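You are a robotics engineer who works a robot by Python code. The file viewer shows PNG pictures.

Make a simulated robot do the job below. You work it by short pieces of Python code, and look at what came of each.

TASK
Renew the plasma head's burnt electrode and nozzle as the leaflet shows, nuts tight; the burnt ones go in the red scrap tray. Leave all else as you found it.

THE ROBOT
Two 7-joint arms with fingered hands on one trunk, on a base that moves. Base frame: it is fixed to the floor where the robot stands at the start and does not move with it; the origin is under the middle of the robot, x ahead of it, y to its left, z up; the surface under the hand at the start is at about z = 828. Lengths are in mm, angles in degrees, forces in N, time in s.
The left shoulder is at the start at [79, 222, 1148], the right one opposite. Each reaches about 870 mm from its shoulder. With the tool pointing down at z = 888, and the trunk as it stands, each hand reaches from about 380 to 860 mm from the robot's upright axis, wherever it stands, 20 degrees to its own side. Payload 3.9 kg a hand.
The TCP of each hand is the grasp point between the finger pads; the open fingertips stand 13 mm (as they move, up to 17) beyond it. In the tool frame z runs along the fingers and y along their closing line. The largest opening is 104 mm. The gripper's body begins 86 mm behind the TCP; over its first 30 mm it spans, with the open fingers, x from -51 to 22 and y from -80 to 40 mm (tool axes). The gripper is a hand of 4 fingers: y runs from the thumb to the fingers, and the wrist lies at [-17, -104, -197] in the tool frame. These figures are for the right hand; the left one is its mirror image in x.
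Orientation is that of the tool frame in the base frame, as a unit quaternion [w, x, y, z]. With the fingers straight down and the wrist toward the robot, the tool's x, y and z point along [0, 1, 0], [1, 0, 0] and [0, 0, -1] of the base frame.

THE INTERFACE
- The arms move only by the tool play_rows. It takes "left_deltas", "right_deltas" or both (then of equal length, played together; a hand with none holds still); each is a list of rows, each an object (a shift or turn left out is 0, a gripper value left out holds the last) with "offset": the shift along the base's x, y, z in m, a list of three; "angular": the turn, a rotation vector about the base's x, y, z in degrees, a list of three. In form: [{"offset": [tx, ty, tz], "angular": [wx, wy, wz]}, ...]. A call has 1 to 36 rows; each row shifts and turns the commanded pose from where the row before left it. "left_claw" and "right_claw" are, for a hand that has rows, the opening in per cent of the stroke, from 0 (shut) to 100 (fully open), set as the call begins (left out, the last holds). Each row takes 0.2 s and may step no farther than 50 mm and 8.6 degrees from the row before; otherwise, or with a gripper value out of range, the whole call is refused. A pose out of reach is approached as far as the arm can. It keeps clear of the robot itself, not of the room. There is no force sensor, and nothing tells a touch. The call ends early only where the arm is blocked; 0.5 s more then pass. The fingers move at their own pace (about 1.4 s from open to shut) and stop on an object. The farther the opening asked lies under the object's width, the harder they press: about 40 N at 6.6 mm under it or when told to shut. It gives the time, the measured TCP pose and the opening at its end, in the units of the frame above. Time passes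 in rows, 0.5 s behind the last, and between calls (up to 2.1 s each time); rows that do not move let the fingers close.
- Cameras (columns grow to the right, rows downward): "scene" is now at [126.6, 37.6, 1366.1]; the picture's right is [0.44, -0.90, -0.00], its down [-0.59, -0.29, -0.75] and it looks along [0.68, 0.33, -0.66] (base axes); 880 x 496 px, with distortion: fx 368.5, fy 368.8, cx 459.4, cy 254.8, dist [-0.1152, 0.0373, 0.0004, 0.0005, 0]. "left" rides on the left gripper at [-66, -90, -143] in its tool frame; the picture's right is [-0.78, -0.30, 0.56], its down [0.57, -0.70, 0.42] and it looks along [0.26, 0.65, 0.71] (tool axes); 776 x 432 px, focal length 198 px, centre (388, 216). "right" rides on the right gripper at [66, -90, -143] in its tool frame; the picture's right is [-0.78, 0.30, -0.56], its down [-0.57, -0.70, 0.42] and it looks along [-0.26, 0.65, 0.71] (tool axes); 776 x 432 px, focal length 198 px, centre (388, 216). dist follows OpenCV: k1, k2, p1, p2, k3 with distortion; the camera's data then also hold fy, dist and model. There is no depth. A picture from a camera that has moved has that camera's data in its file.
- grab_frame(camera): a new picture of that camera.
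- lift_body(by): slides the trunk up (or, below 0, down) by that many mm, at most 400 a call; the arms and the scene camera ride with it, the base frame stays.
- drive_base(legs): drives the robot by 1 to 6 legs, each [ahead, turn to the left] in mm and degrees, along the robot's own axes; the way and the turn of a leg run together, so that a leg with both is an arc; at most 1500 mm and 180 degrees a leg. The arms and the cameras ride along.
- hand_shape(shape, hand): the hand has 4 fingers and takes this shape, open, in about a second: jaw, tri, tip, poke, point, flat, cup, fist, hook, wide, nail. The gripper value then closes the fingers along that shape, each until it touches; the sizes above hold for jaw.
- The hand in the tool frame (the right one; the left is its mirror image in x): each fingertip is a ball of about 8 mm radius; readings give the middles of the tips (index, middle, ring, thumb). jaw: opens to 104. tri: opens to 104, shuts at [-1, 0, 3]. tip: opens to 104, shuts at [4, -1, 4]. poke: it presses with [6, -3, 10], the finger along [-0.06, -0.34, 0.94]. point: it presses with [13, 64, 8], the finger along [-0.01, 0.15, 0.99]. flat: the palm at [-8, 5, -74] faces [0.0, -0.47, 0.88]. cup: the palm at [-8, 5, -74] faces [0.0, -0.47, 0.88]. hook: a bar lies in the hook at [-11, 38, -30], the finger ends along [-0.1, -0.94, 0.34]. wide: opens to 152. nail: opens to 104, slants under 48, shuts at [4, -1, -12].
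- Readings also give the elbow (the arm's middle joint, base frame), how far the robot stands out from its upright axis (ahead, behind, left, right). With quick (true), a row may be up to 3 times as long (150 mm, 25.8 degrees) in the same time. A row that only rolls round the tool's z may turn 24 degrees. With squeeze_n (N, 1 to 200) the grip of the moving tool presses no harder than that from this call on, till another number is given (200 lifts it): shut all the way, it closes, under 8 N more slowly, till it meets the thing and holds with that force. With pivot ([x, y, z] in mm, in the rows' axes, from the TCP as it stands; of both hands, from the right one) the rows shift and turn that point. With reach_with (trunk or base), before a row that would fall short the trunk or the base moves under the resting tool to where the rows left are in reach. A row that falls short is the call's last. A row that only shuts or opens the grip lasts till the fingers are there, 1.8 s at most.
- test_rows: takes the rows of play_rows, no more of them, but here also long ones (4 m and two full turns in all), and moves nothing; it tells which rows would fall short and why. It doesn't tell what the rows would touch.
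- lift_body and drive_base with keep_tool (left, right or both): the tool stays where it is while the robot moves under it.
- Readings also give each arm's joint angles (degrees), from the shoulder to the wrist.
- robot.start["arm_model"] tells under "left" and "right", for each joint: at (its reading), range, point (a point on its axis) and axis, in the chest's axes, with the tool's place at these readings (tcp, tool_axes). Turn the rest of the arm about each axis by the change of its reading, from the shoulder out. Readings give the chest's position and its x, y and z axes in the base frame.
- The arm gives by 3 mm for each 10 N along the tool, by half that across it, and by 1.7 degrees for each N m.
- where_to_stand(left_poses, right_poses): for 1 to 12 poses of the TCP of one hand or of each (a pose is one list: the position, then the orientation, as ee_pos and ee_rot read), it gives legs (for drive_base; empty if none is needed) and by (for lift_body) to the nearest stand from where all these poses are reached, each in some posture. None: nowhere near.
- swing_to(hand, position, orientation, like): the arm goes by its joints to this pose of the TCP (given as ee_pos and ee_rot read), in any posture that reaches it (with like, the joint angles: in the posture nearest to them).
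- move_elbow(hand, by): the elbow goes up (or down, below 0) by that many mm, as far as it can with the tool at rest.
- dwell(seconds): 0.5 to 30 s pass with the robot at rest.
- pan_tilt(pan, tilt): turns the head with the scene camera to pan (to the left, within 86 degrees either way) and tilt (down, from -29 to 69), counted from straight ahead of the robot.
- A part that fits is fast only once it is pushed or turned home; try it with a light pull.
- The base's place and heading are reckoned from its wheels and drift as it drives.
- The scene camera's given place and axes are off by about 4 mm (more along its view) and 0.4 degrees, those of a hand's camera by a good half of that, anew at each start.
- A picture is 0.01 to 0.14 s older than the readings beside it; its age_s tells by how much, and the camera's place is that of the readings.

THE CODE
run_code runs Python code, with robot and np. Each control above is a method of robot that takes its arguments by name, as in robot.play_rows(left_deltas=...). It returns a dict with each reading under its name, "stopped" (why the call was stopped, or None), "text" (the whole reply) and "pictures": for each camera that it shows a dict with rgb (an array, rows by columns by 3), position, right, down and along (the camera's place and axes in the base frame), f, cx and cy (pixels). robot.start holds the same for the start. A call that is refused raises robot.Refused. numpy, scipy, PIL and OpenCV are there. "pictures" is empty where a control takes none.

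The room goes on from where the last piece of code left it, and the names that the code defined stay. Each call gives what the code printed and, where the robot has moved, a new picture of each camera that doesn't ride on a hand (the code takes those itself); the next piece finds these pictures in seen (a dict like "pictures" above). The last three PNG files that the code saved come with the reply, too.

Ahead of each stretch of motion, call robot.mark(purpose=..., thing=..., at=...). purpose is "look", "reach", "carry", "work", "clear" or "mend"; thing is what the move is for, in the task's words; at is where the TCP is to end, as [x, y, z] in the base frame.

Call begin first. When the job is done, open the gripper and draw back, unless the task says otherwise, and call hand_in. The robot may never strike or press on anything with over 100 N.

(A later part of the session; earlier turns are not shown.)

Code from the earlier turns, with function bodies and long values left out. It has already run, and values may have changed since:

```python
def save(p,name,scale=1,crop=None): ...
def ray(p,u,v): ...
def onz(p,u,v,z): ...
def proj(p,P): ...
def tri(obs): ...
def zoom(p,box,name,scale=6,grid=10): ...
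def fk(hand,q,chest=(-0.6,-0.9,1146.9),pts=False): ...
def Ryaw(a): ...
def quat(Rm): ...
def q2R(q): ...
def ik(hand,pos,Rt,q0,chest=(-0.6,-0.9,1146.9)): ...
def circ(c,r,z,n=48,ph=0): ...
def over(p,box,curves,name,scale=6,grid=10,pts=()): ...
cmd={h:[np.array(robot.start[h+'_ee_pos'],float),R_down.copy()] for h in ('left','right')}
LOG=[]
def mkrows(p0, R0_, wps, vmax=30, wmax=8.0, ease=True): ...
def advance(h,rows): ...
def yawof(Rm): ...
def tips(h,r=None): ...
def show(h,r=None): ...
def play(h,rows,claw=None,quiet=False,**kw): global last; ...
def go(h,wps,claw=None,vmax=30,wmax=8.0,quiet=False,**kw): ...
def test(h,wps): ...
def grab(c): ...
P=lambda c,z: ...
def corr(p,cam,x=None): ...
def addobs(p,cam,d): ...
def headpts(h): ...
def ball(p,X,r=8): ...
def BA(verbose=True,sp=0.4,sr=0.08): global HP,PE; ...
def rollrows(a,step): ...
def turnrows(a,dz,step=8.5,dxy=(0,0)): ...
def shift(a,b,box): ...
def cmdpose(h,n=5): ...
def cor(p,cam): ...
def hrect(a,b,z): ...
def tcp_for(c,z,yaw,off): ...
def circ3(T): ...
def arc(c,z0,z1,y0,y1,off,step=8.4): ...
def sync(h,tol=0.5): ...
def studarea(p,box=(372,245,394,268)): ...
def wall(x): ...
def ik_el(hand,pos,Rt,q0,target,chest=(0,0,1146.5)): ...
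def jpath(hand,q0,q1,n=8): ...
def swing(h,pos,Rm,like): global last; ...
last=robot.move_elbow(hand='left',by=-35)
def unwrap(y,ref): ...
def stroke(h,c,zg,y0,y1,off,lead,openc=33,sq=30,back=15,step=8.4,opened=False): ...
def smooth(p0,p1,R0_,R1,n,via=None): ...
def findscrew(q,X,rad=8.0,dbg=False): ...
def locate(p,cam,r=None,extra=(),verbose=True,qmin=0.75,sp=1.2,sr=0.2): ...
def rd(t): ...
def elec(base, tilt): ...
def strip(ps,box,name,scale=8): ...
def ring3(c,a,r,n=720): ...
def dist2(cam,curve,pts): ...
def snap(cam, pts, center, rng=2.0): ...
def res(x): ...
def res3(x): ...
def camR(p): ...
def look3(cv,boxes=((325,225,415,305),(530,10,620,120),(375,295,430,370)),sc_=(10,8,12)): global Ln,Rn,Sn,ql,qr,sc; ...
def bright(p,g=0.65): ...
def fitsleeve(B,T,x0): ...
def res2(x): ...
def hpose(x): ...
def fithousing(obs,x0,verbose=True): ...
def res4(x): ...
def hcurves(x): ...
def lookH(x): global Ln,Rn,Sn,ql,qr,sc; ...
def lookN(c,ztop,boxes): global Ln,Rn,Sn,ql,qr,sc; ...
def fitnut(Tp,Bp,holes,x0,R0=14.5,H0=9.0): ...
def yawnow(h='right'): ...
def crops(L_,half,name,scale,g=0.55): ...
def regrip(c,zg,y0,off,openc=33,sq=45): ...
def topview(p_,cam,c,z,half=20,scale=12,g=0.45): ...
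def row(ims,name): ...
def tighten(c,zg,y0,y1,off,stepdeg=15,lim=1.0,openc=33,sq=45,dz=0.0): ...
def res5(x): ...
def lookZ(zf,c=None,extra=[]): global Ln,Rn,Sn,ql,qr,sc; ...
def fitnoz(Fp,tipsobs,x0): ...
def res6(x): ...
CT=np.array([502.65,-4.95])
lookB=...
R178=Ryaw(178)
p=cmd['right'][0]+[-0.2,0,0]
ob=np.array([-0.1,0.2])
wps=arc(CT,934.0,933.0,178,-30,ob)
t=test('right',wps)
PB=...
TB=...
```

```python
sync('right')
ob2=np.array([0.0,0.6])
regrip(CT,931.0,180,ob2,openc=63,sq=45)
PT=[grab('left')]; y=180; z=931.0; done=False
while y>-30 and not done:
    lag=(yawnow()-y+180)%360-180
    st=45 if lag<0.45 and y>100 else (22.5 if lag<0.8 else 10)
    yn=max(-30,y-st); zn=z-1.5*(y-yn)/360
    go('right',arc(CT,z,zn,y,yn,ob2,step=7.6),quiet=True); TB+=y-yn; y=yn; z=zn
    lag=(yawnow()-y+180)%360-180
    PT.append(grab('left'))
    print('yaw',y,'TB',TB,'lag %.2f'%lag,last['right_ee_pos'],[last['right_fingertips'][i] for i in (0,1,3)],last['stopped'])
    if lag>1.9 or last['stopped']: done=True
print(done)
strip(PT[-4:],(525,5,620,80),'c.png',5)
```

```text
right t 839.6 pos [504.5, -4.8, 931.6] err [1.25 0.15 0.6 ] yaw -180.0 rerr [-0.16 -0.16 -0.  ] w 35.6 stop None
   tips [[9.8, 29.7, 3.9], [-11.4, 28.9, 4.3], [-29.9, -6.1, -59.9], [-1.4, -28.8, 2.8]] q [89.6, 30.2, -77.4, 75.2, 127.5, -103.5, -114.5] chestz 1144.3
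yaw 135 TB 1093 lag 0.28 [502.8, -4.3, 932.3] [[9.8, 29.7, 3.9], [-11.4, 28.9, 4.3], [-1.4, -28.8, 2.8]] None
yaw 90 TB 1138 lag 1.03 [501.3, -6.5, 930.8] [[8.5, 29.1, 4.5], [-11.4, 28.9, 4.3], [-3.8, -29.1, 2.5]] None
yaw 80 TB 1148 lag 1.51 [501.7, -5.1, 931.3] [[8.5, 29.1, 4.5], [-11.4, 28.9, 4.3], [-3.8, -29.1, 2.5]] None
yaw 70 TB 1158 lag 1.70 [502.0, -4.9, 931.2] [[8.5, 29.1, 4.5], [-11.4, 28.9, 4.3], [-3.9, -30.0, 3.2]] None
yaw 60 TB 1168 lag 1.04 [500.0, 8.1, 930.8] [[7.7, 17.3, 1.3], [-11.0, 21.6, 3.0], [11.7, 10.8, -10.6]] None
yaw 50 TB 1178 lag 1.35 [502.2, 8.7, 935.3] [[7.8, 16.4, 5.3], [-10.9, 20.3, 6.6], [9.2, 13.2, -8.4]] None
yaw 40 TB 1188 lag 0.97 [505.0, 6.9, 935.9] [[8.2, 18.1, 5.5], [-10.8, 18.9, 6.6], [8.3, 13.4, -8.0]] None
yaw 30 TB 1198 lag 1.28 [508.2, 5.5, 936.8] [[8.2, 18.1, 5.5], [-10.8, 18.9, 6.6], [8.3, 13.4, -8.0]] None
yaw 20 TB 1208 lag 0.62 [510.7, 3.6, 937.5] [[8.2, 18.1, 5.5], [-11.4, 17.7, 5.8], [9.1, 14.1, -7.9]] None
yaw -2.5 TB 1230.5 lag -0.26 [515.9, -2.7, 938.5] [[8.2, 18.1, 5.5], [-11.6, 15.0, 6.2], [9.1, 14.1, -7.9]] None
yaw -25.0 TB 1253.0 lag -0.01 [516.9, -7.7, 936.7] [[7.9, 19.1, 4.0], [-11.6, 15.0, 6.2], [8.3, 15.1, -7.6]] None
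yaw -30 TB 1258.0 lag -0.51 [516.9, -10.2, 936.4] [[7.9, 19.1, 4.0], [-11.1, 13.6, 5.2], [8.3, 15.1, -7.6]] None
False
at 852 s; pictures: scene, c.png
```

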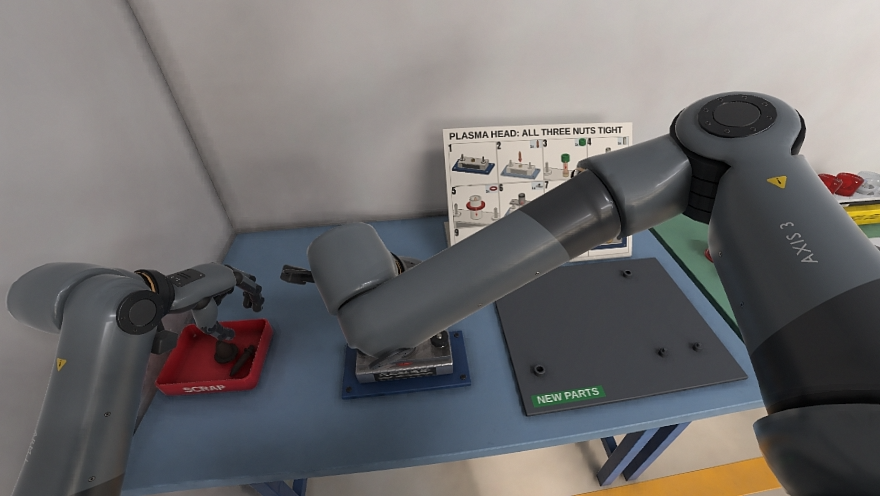

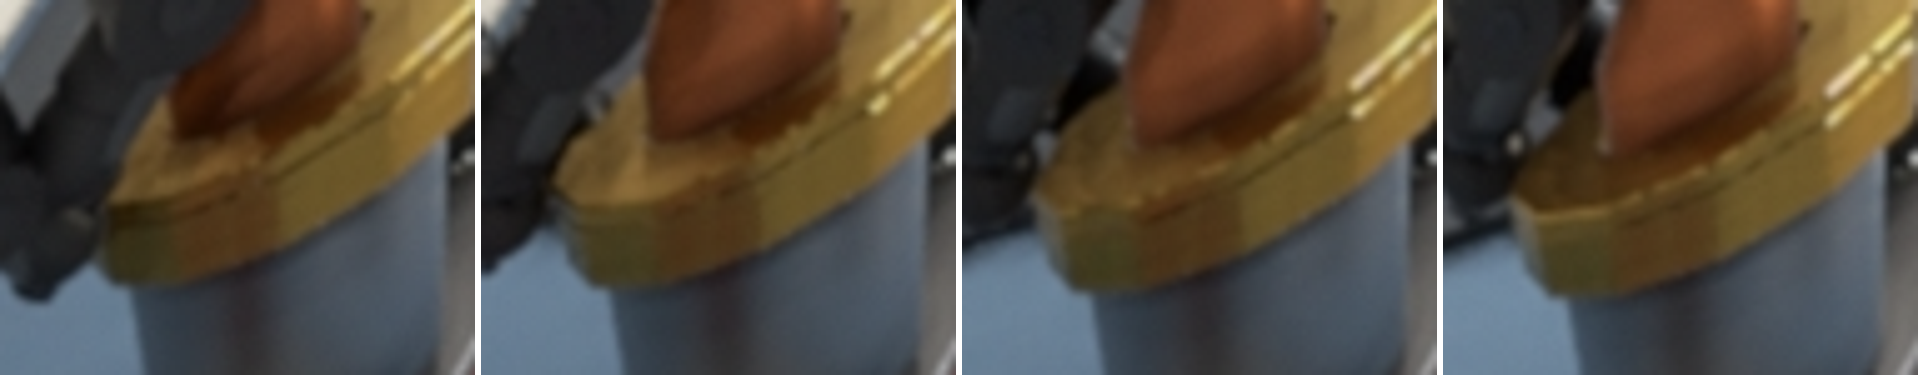

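```python
R113=grab('right'); L113=grab('left')
save(bright(R113),'a.png',scale=2); zoom(bright(L113),(470,0,700,170),'c.png',scale=5)
print(cmd['right'][0],cmdpose('right'),last['right_ee_pos'],last['right_fingertips'],last['right_grip_width'])
Rm=Ryaw(-30); print(Rm.T@(P(CT,933)-np.array(last['right_ee_pos'])))
strip(PT[:6],(525,5,620,80),'b.png',3)
```

```text
[502.13  -4.65 930.13] [502.24  -5.22 931.15] [516.9, -10.2, 936.4] [[7.9, 19.1, 4.0], [-11.1, 13.6, 5.2], [-30.1, -4.9, -63.4], [8.3, 15.1, -7.6]] 2.8
[ -2.58 -14.97   3.4 ]
at 852 s; pictures: scene, a.png, c.png, b.png
```

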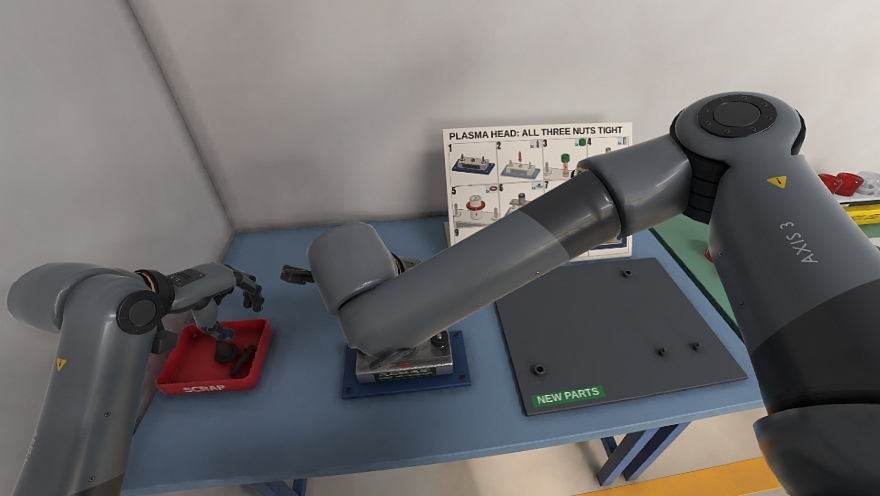

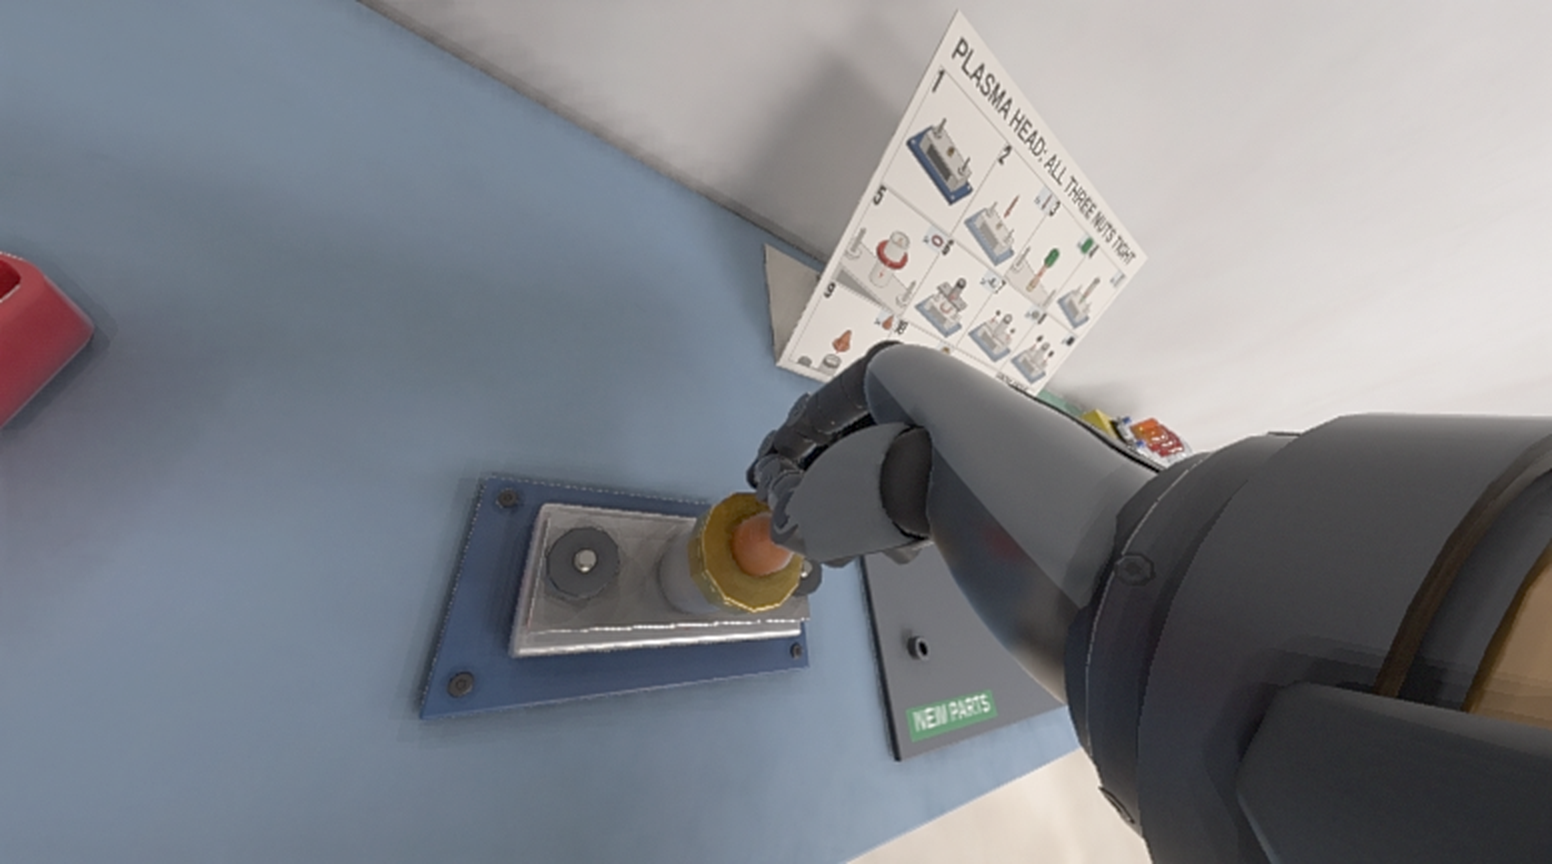

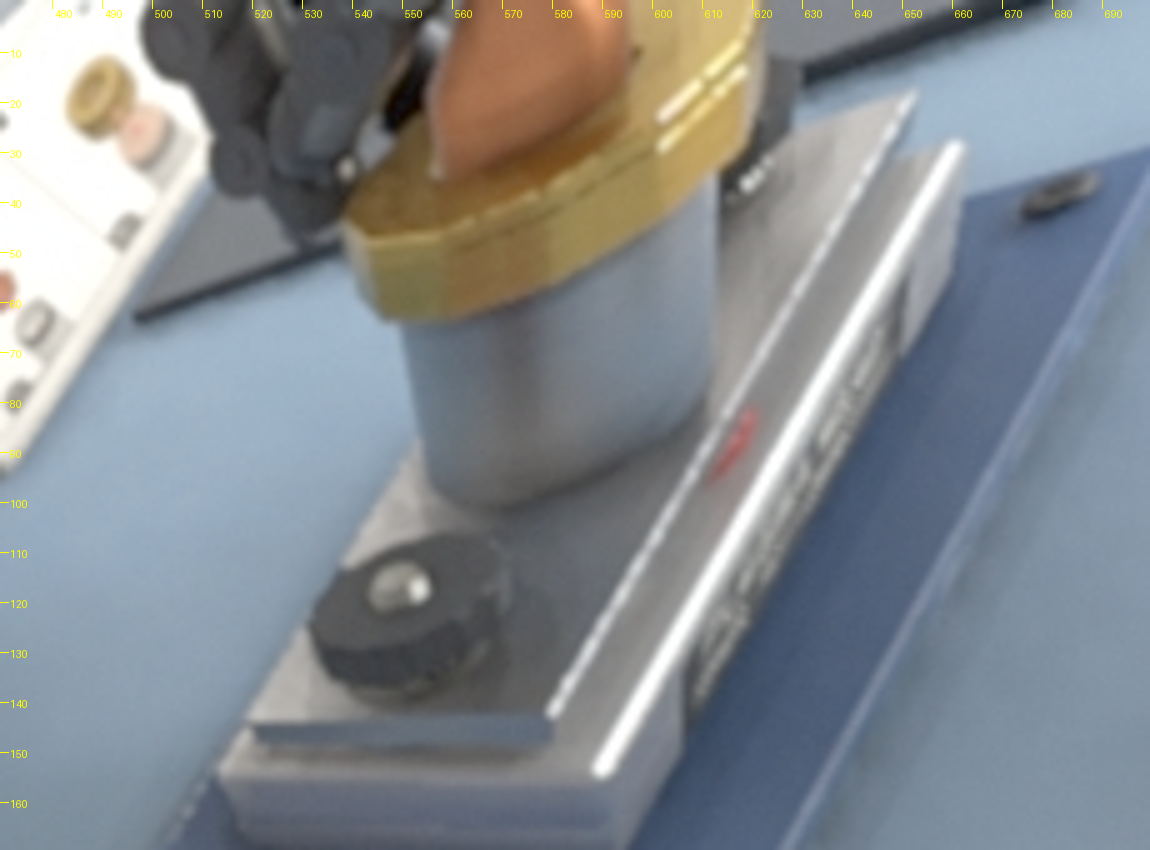

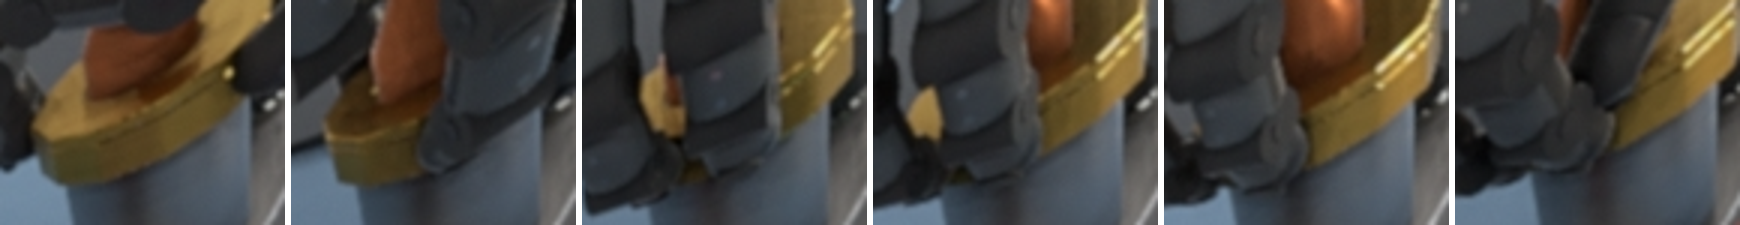

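```python
import inspect
print(cmd['right'])
print({k:v for k,v in last.items() if k not in ('pictures','text')})
pR=grab('right'); pS=grab('scene'); pL=grab('left')
save(pR,'R114.png',2); save(pL,'L114.png',2); save(pS,'S114.png',2)
```

```text
[array([502.13,  -4.65, 930.13]), array([[ 0.5 ,  0.87, -0.  ],
       [ 0.87, -0.5 ,  0.  ],
       [-0.  ,  0.  , -1.  ]])]
{'stopped': None, 't': 852.0, 'left_ee_pos': [562.1, 244.2, 933.5], 'left_ee_rot': [0.054, 0.877, 0.473, 0.067], 'left_grip_width': 39.9, 'left_shape': 'tri', 'left_fingertips': [[-8.8, 27.0, 4.2], [11.3, 26.7, 4.8], [30.2, -6.5, -54.3], [-0.2, -29.2, 3.5]], 'left_joint angles': [12.8, 27.5, 1.9, 124.1, 42.1, -85.9, -10.2], 'left_elbow': [165.3, 353.3, 904.3], 'right_ee_pos': [516.9, -10.2, 936.4], 'right_ee_rot': [0.004, 0.868, 0.496, 0.005], 'right_grip_width': 2.8, 'right_shape': 'tri', 'right_fingertips': [[7.9, 19.1, 4.0], [-11.1, 13.6, 5.2], [-30.1, -4.9, -63.4], [8.3, 15.1, -7.6]], 'right_joint angles': [99.7, 43.8, -96.8, 122.4, 64.5, -90.4, 132.3], 'right_elbow': [358.4, -299.8, 1240.1], "right joints allow a turn about the tool's z of": [80.0, -90.0], 'trunk travel left (down, up)': [-599.0, 341.0], 'robot x, y, heading': [4.0, -0.5, 0.1], 'stands out': [622.0, 235.0, 423.0, 372.0], 'chest position': [4.7, -2.0, 1147.1], 'chest axes': [[1.0, -0.001, -0.0041], [0.001, 1.0, 0.001], [0.0041, -0.001, 1.0]], 'head pan, tilt': [-11.9, 39.9]}
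at 852 s; pictures: R114.png, L114.png, S114.png
```

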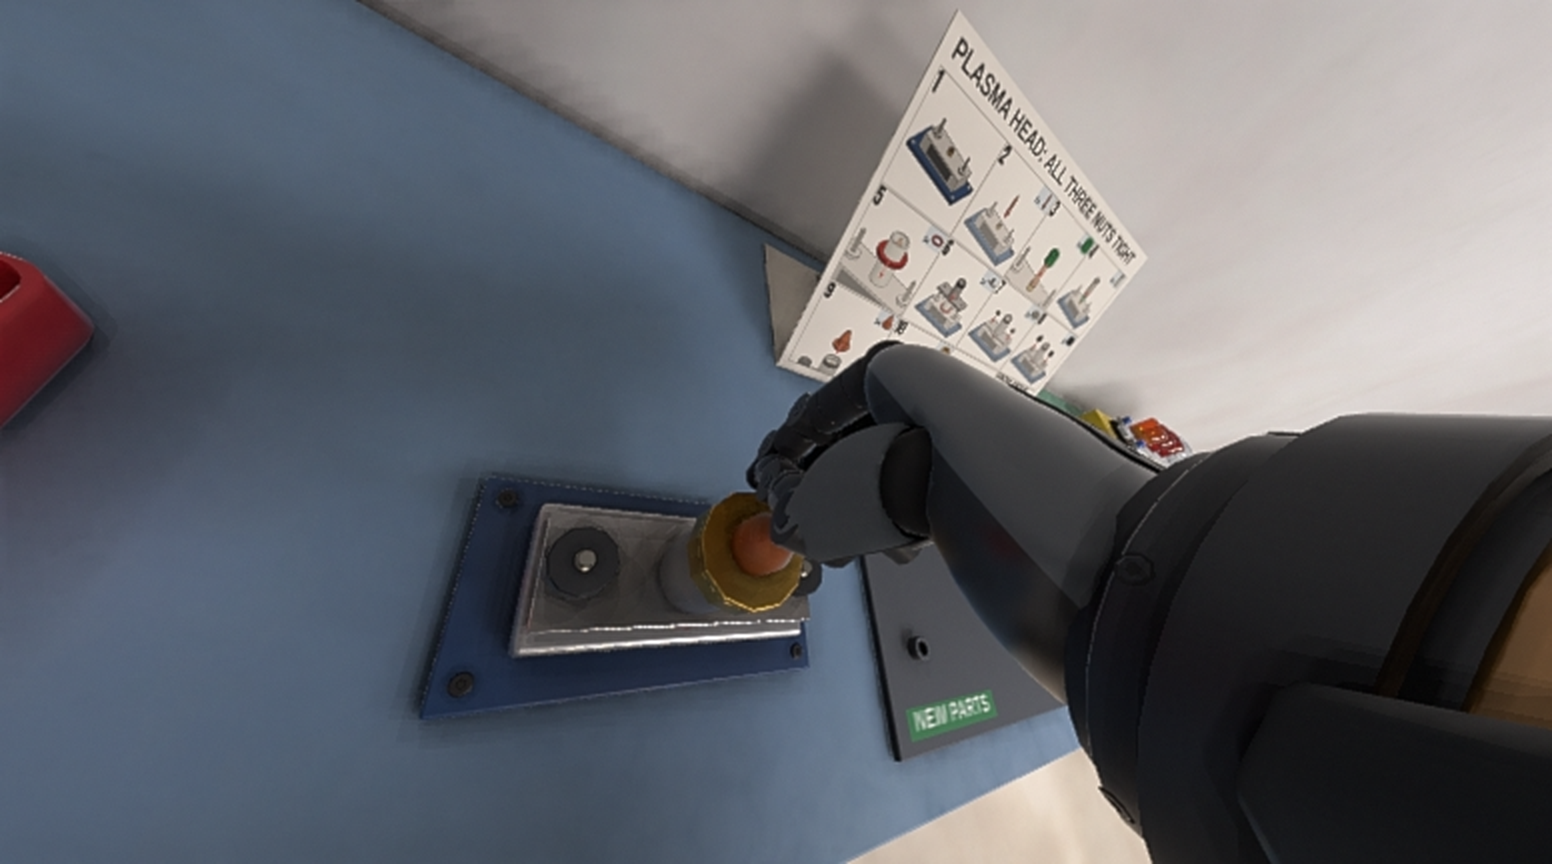

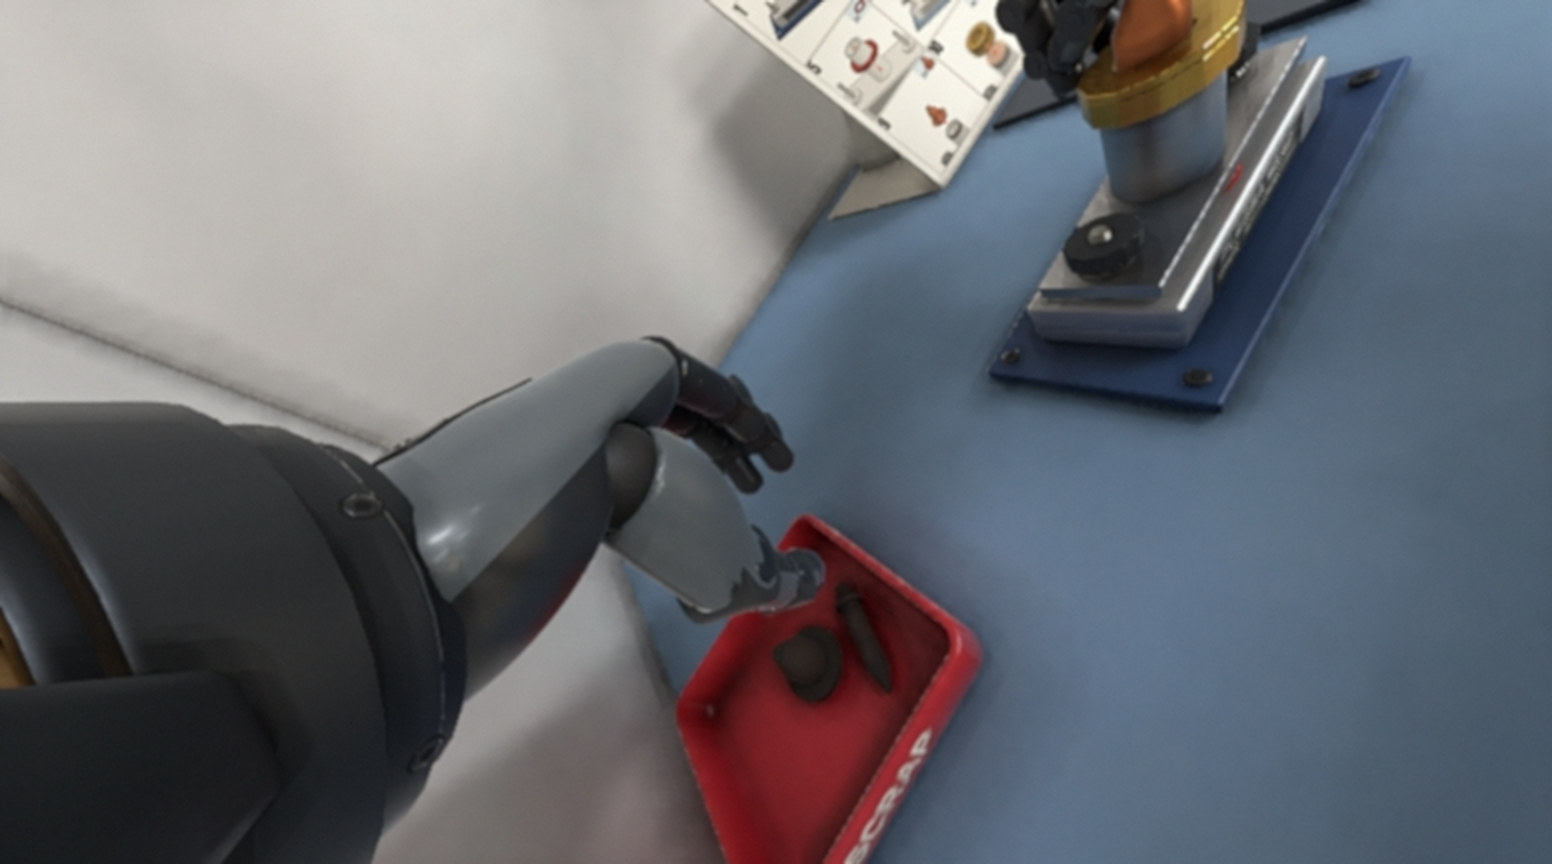

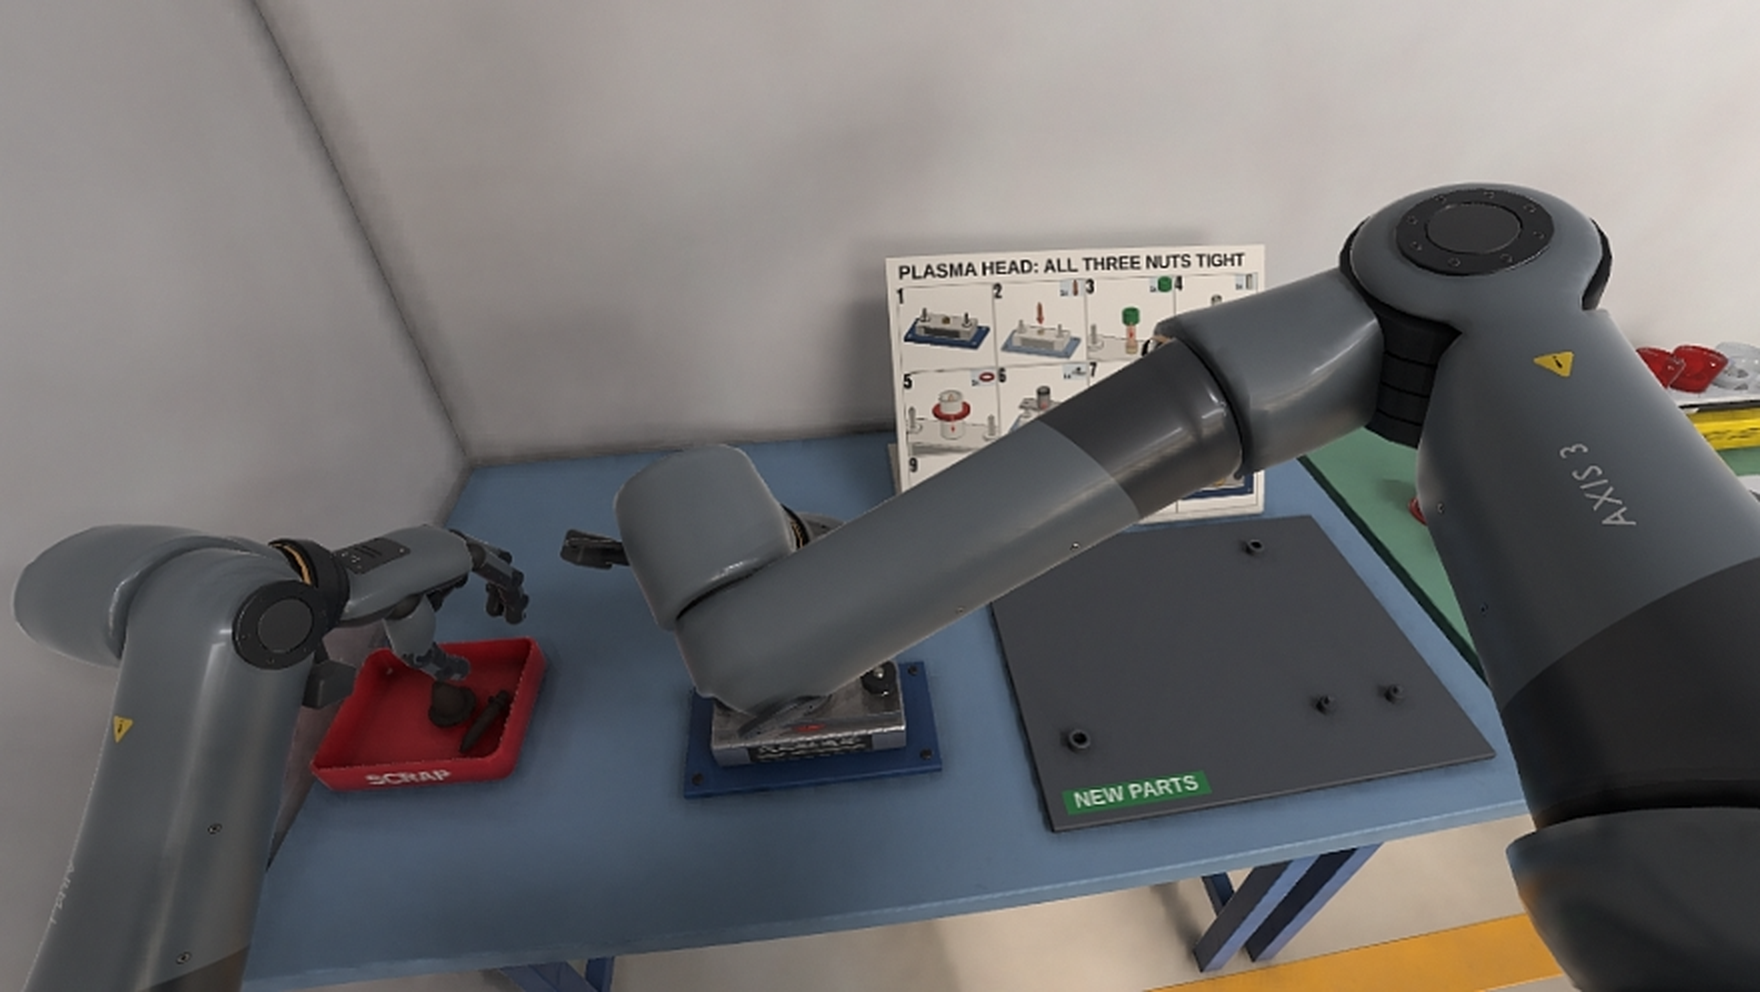

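```python
print(cmdpose('right'))
t=robot.test_rows(right_deltas=[{'offset':[0,0,0]}]); print(t['text'])
for l in LOG[-6:]:
    print(l['t'], l['right_ee_pos'], l['right_ee_rot'], l['right_grip_width'], l['right_fingertips'], l['stopped'])
zoom(bright(pR),(340,190,460,320),'a.png',scale=8); zoom(bright(pL),(480,0,650,110),'b.png',scale=7)
```

```text
[502.24  -5.22 931.15]
every row is in reach
right fingertips at the last pose, as now bent (base frame): [[523.0, -8.0, 926.0], [508.0, -21.0, 926.0], [483.0, -29.0, 995.0], [519.0, -6.0, 939.0]]
847.4 [505.0, 6.9, 935.9] [0.002, 0.415, 0.91, 0.007] 8.2 [[8.2, 18.1, 5.5], [-10.8, 18.9, 6.6], [-30.1, -4.9, -63.4], [8.3, 13.4, -8.0]] None
848.3 [508.2, 5.5, 936.8] [0.002, 0.49, 0.871, 0.009] 7.9 [[8.2, 18.1, 5.5], [-10.8, 18.9, 6.6], [-30.1, -4.9, -63.4], [8.3, 13.4, -8.0]] None
849.2 [510.7, 3.6, 937.5] [0.004, 0.569, 0.822, 0.007] 5.8 [[8.2, 18.1, 5.5], [-11.4, 17.7, 5.8], [-30.1, -4.9, -63.4], [9.1, 14.1, -7.9]] None
850.4 [515.9, -2.7, 938.5] [0.004, 0.724, 0.69, 0.007] 3.6 [[8.2, 18.1, 5.5], [-11.6, 15.0, 6.2], [-30.1, -4.9, -63.4], [9.1, 14.1, -7.9]] None
851.4 [516.9, -7.7, 936.7] [0.003, 0.843, 0.537, 0.009] 3.3 [[7.9, 19.1, 4.0], [-11.6, 15.0, 6.2], [-30.1, -4.9, -63.4], [8.3, 15.1, -7.6]] None
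852.0 [516.9, -10.2, 936.4] [0.004, 0.868, 0.496, 0.005] 2.8 [[7.9, 19.1, 4.0], [-11.1, 13.6, 5.2], [-30.1, -4.9, -63.4], [8.3, 15.1, -7.6]] None
at 852 s; pictures: scene, a.png, b.png
```

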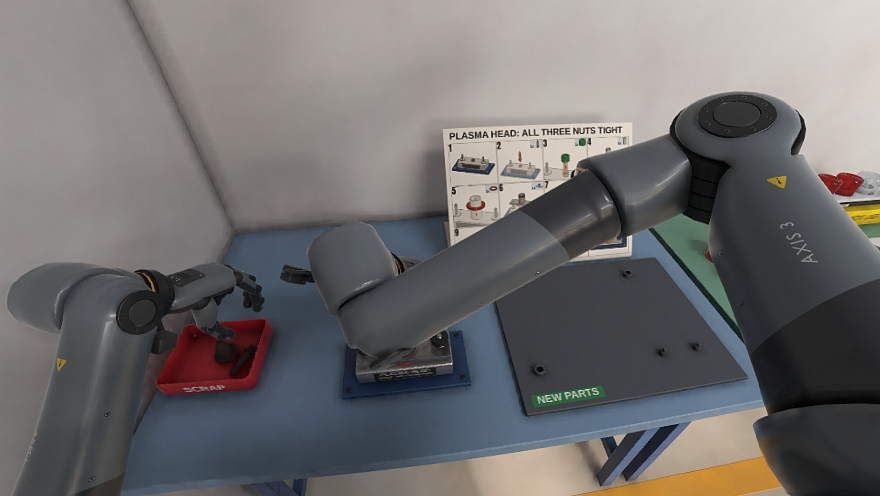

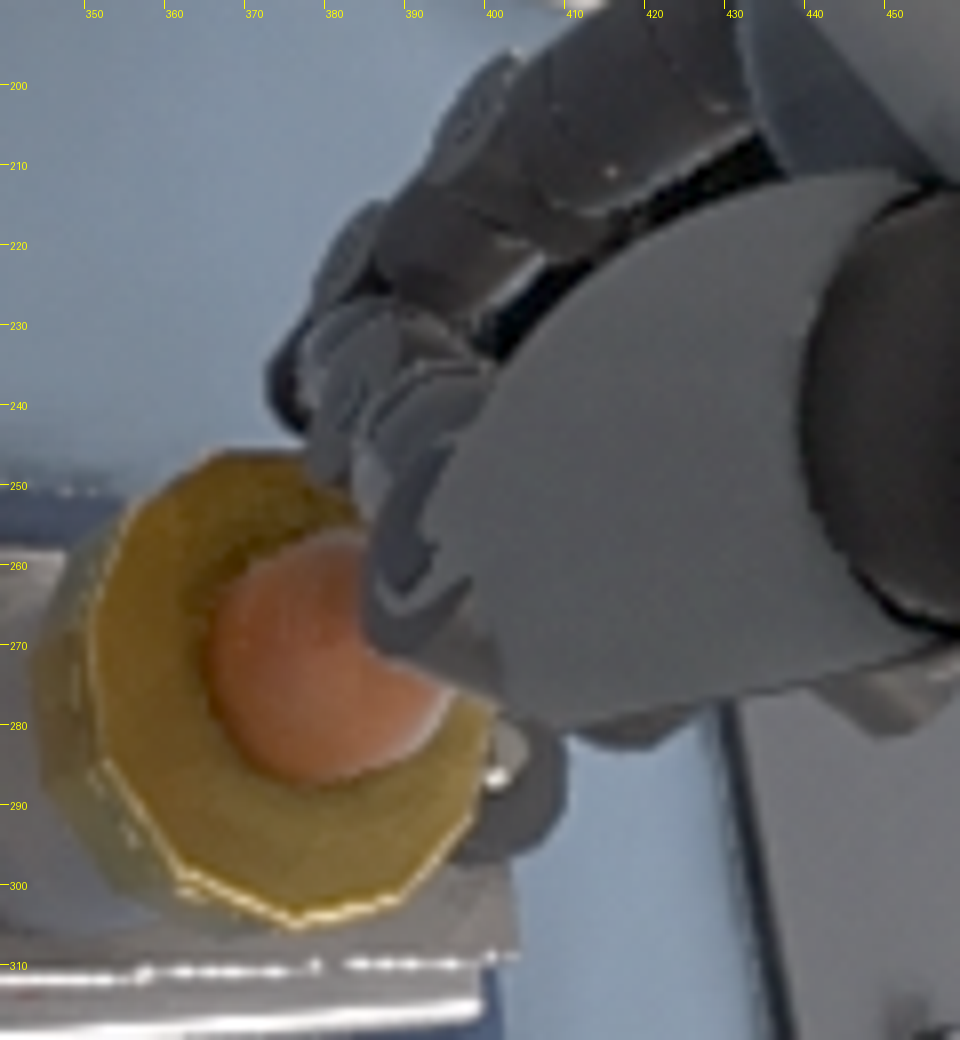

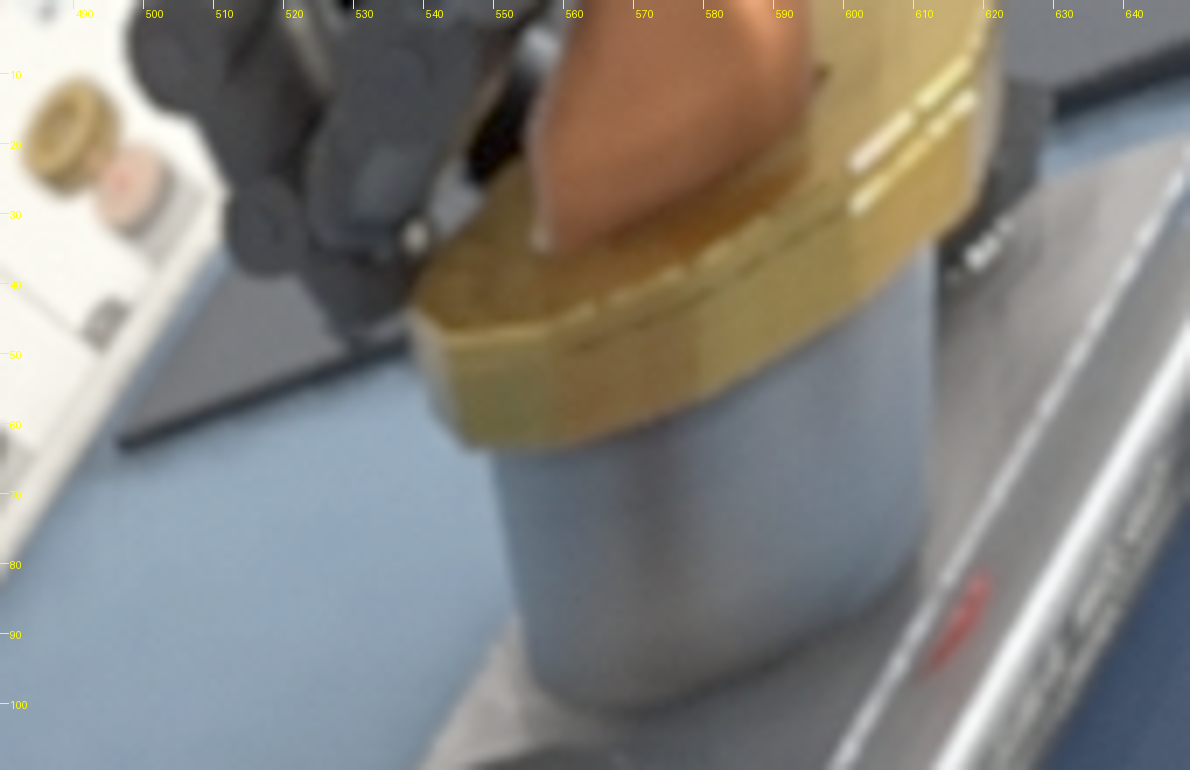

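```python
sync('right')
Rr=cmd['right'][1]; p0=cmd['right'][0].copy(); ty=Rr[:,1]
W=[(p0+17*ty+[0,0,7],Rr,9),(p0+30*ty+[0,0,25],Rr,11),(p0+32*ty+[0,0,65],Rr,22)]
print(test('right',W))
robot.mark(purpose='mend',thing='brass nut',at=[float(x) for x in W[-1][0]])
go('right',W,squeeze_n=5)
print(last['right_fingertips'])
pR=grab('right'); pL=grab('left')
zoom(bright(pR),(280,170,480,350),'a.png',scale=5); zoom(bright(pL),(480,0,680,130),'b.png',scale=6)
```

```text
every row is in reach
right fingertips at the last pose, as now bent (base frame): [[551.0, -24.0, 991.0], [536.0, -37.0, 991.0], [511.0, -45.0, 1060.0], [547.0, -22.0, 1004.0]]
{'stopped': None, 'text': 'every row is in reach\nright fingertips at the last pose, as now bent (base frame): [[551.0, -24.0, 991.0], [536.0, -37.0, 991.0], [511.0, -45.0, 1060.0], [547.0, -22.0, 1004.0]]', 'every row is in reach': '', 'right fingertips at the last pose, as now bent (base frame)': [[551.0, -24.0, 991.0], [536.0, -37.0, 991.0], [511.0, -45.0, 1060.0], [547.0, -22.0, 1004.0]], 'pictures': {}}
right t 854.0 pos [529.2, -20.5, 996.8] err [-0.79  0.66  0.62] yaw -29.8 rerr [ 0.11 -0.2   0.16] w 0.1 stop None
   tips [[6.7, 6.1, 4.6], [-10.5, 2.8, 2.5], [-30.1, -7.1, -57.2], [0.7, -4.9, 1.7]] q [103.9, 48.8, -92.2, 121.4, 71.1, -90.9, 124.5] chestz 1145.8
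[[6.7, 6.1, 4.6], [-10.5, 2.8, 2.5], [-30.1, -7.1, -57.2], [0.7, -4.9, 1.7]]
at 854 s; pictures: scene, a.png, b.png
```

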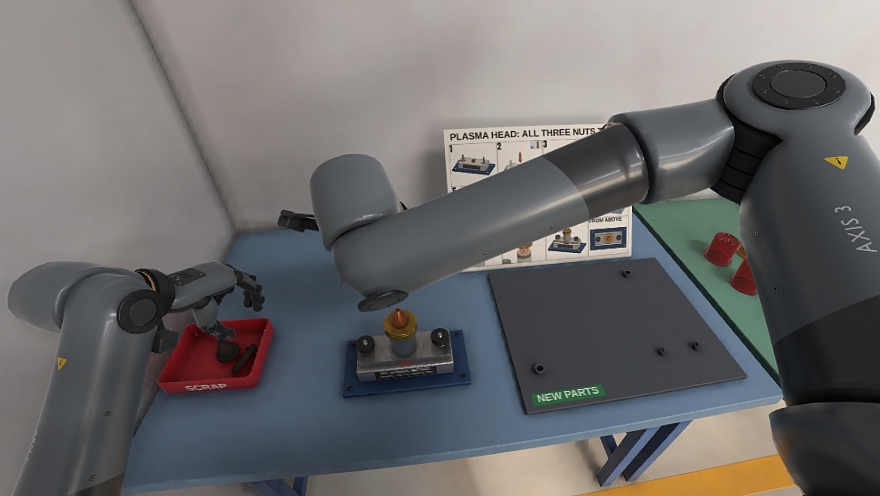

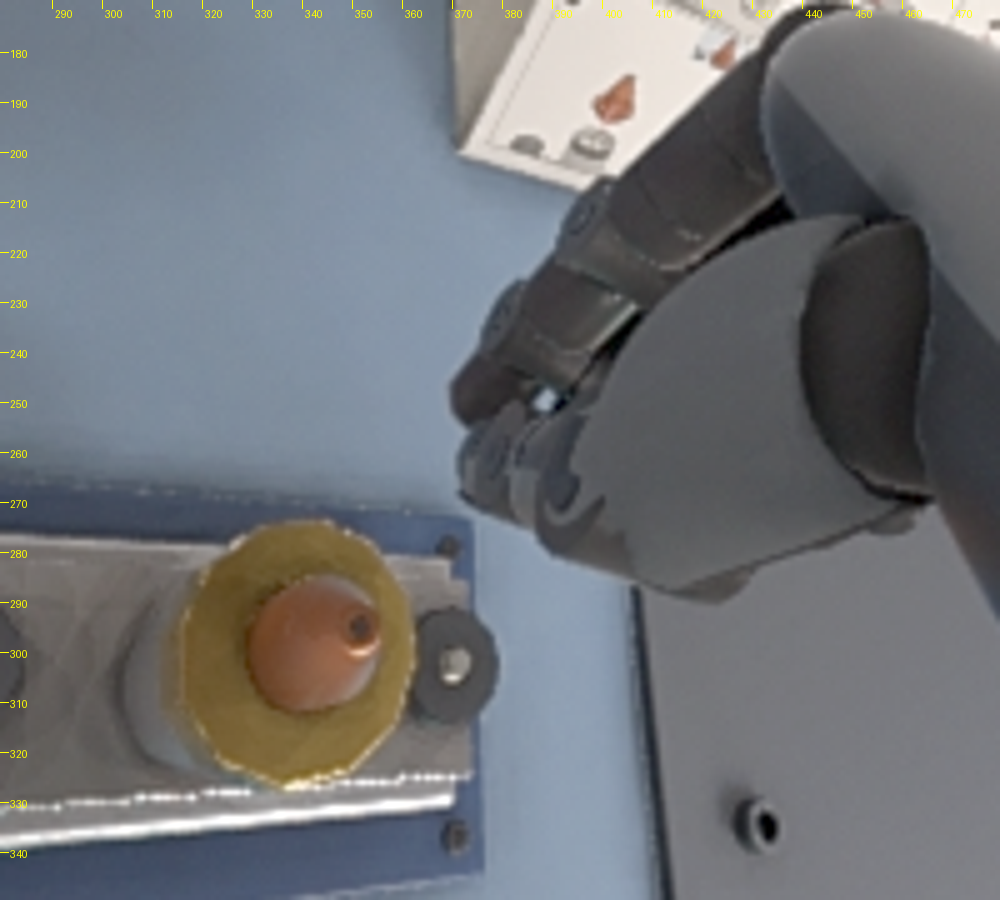

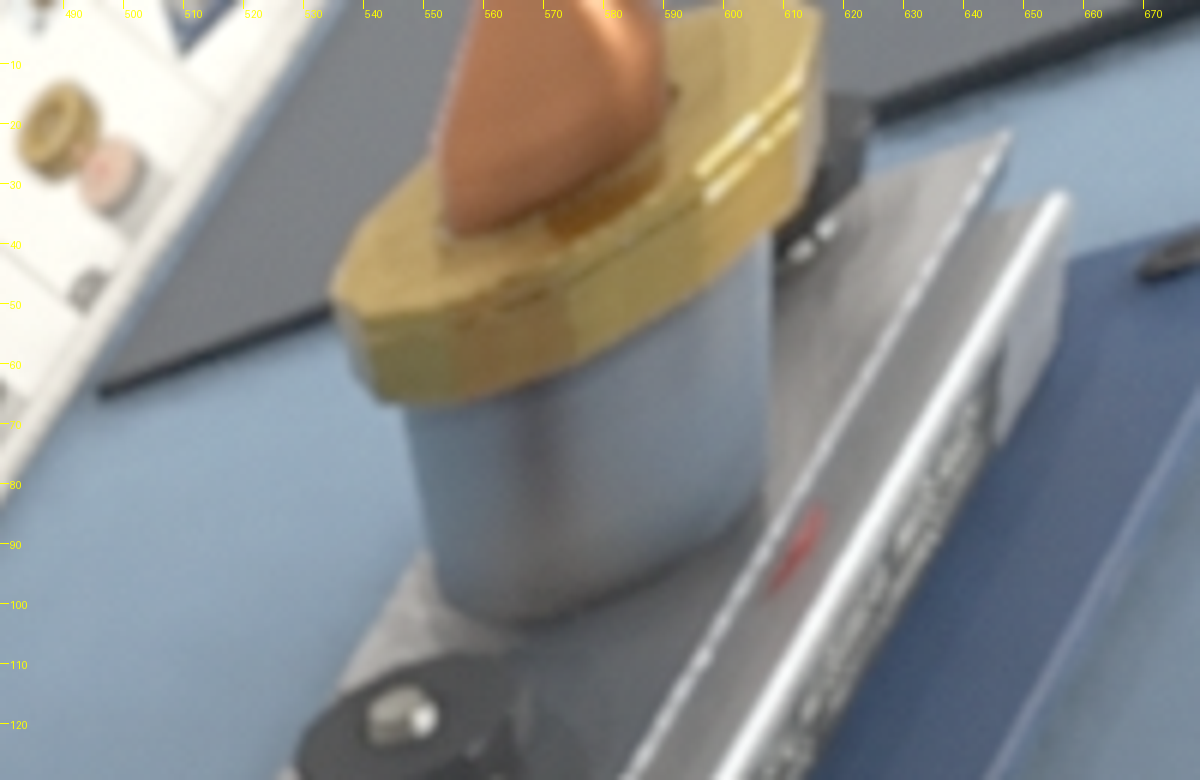

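```python
lookB(932.5)
```

```text
right ['scrFL', 'scrBL', 'scrFR'] corr [-0.94  0.49 -0.49 -0.02  0.09  0.08] sd [0.54 0.52 0.59] res 0.14 tcp [528.26 -20.01 996.31] yaw -29.76
at 854 s; pictures: a.png, b.png, c.png
```

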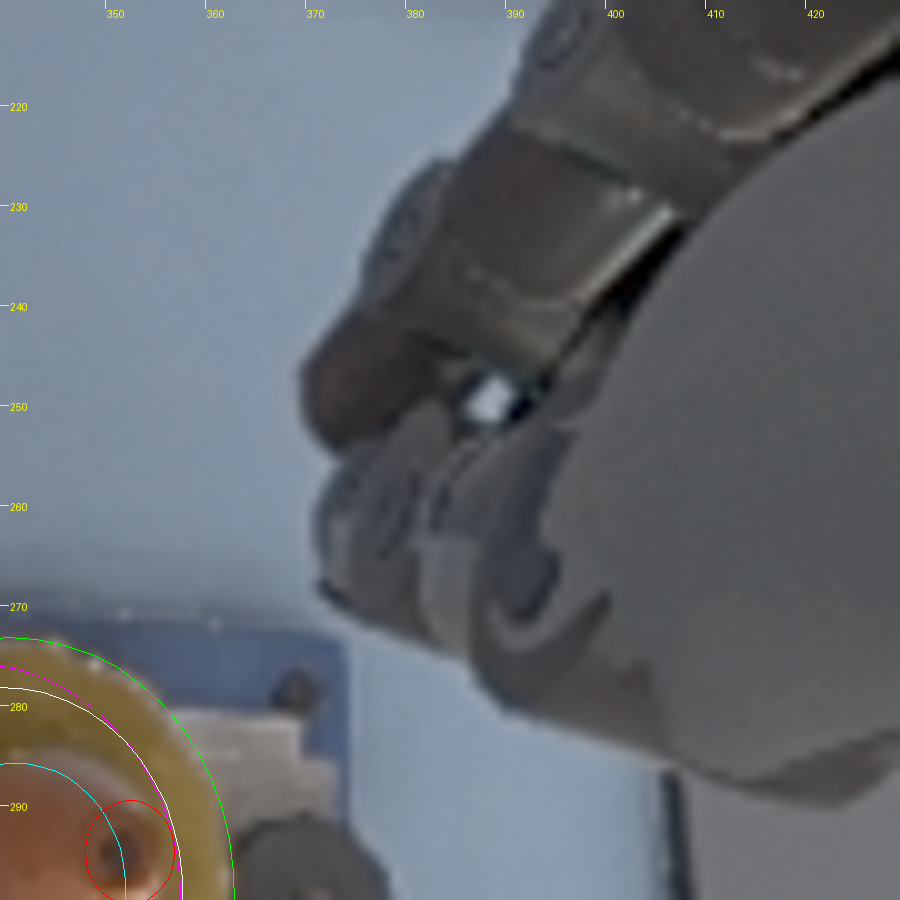

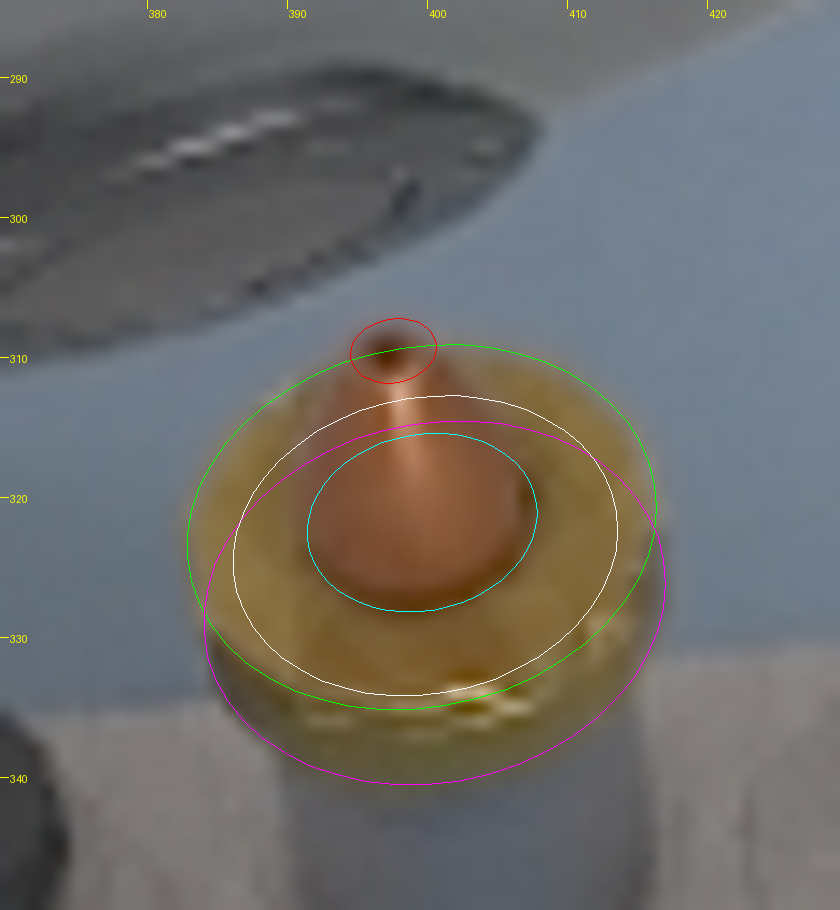

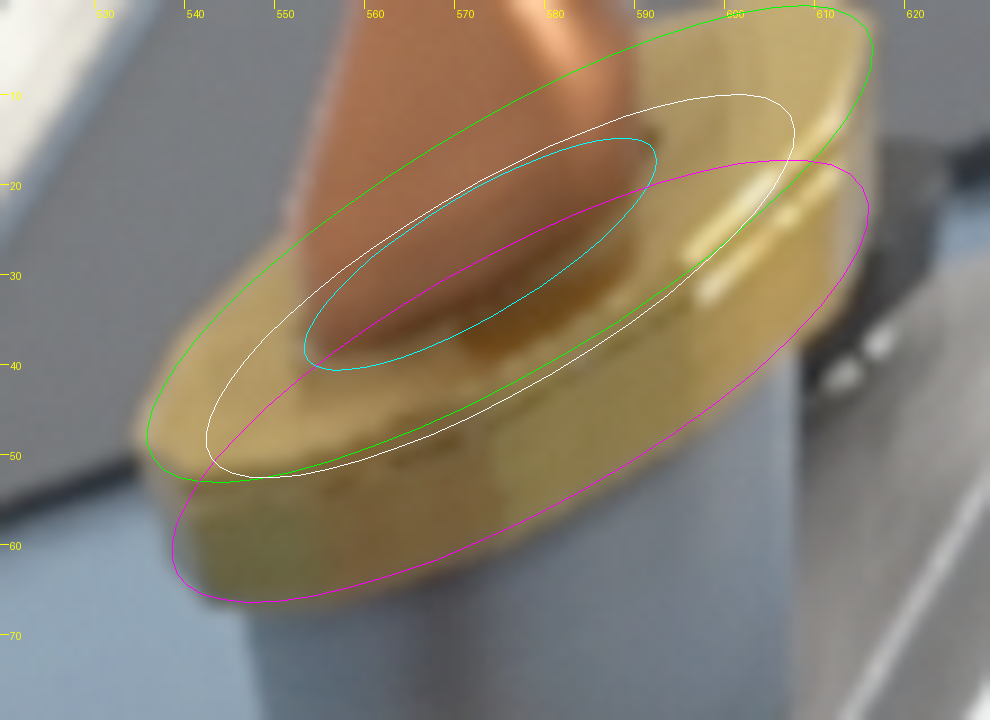

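```python
W=[(np.array([505,-110,1015.]),Ryaw(-12),35),(np.array([470,-230,1020.]),Ryaw(10),35)]
t=test('right',W)
if 'every row is in reach' in t['text']:
    robot.mark(purpose='clear',thing='plasma head',at=[470,-230,1020])
    go('right',W,claw=70,squeeze_n=200)
print(last['right_elbow'],last['stands out'])
pS=grab('scene'); pR=grab('right')
save(pS,'S115.png',2); save(robot.start['pictures']['scene'],'S0.png',2); save(pR,'R115.png',2)
```

```text
every row is in reach
right fingertips at the last pose, as now bent (base frame): [[475.0, -222.0, 1016.0], [475.0, -240.0, 1017.0], [469.0, -261.0, 1077.0], [465.0, -231.0, 1018.0]]
right t 857.0 pos [471.9, -228.3, 1021.0] err [1.9 1.7 1. ] yaw 10.1 rerr [ 0.01 -0.16  0.07] w 73.0 stop None
   tips [[10.8, 43.8, 4.3], [-11.3, 44.0, 3.6], [-29.8, -6.8, -53.2], [0.1, -44.9, 2.9]] q [15.6, 67.6, -2.1, 143.6, 60.0, -89.3, 44.9] chestz 1144.2
[154.8, -482.6, 1047.4] [619.0, 235.0, 424.0, 562.0]
at 857 s; pictures: scene, S115.png, S0.png, R115.png
```

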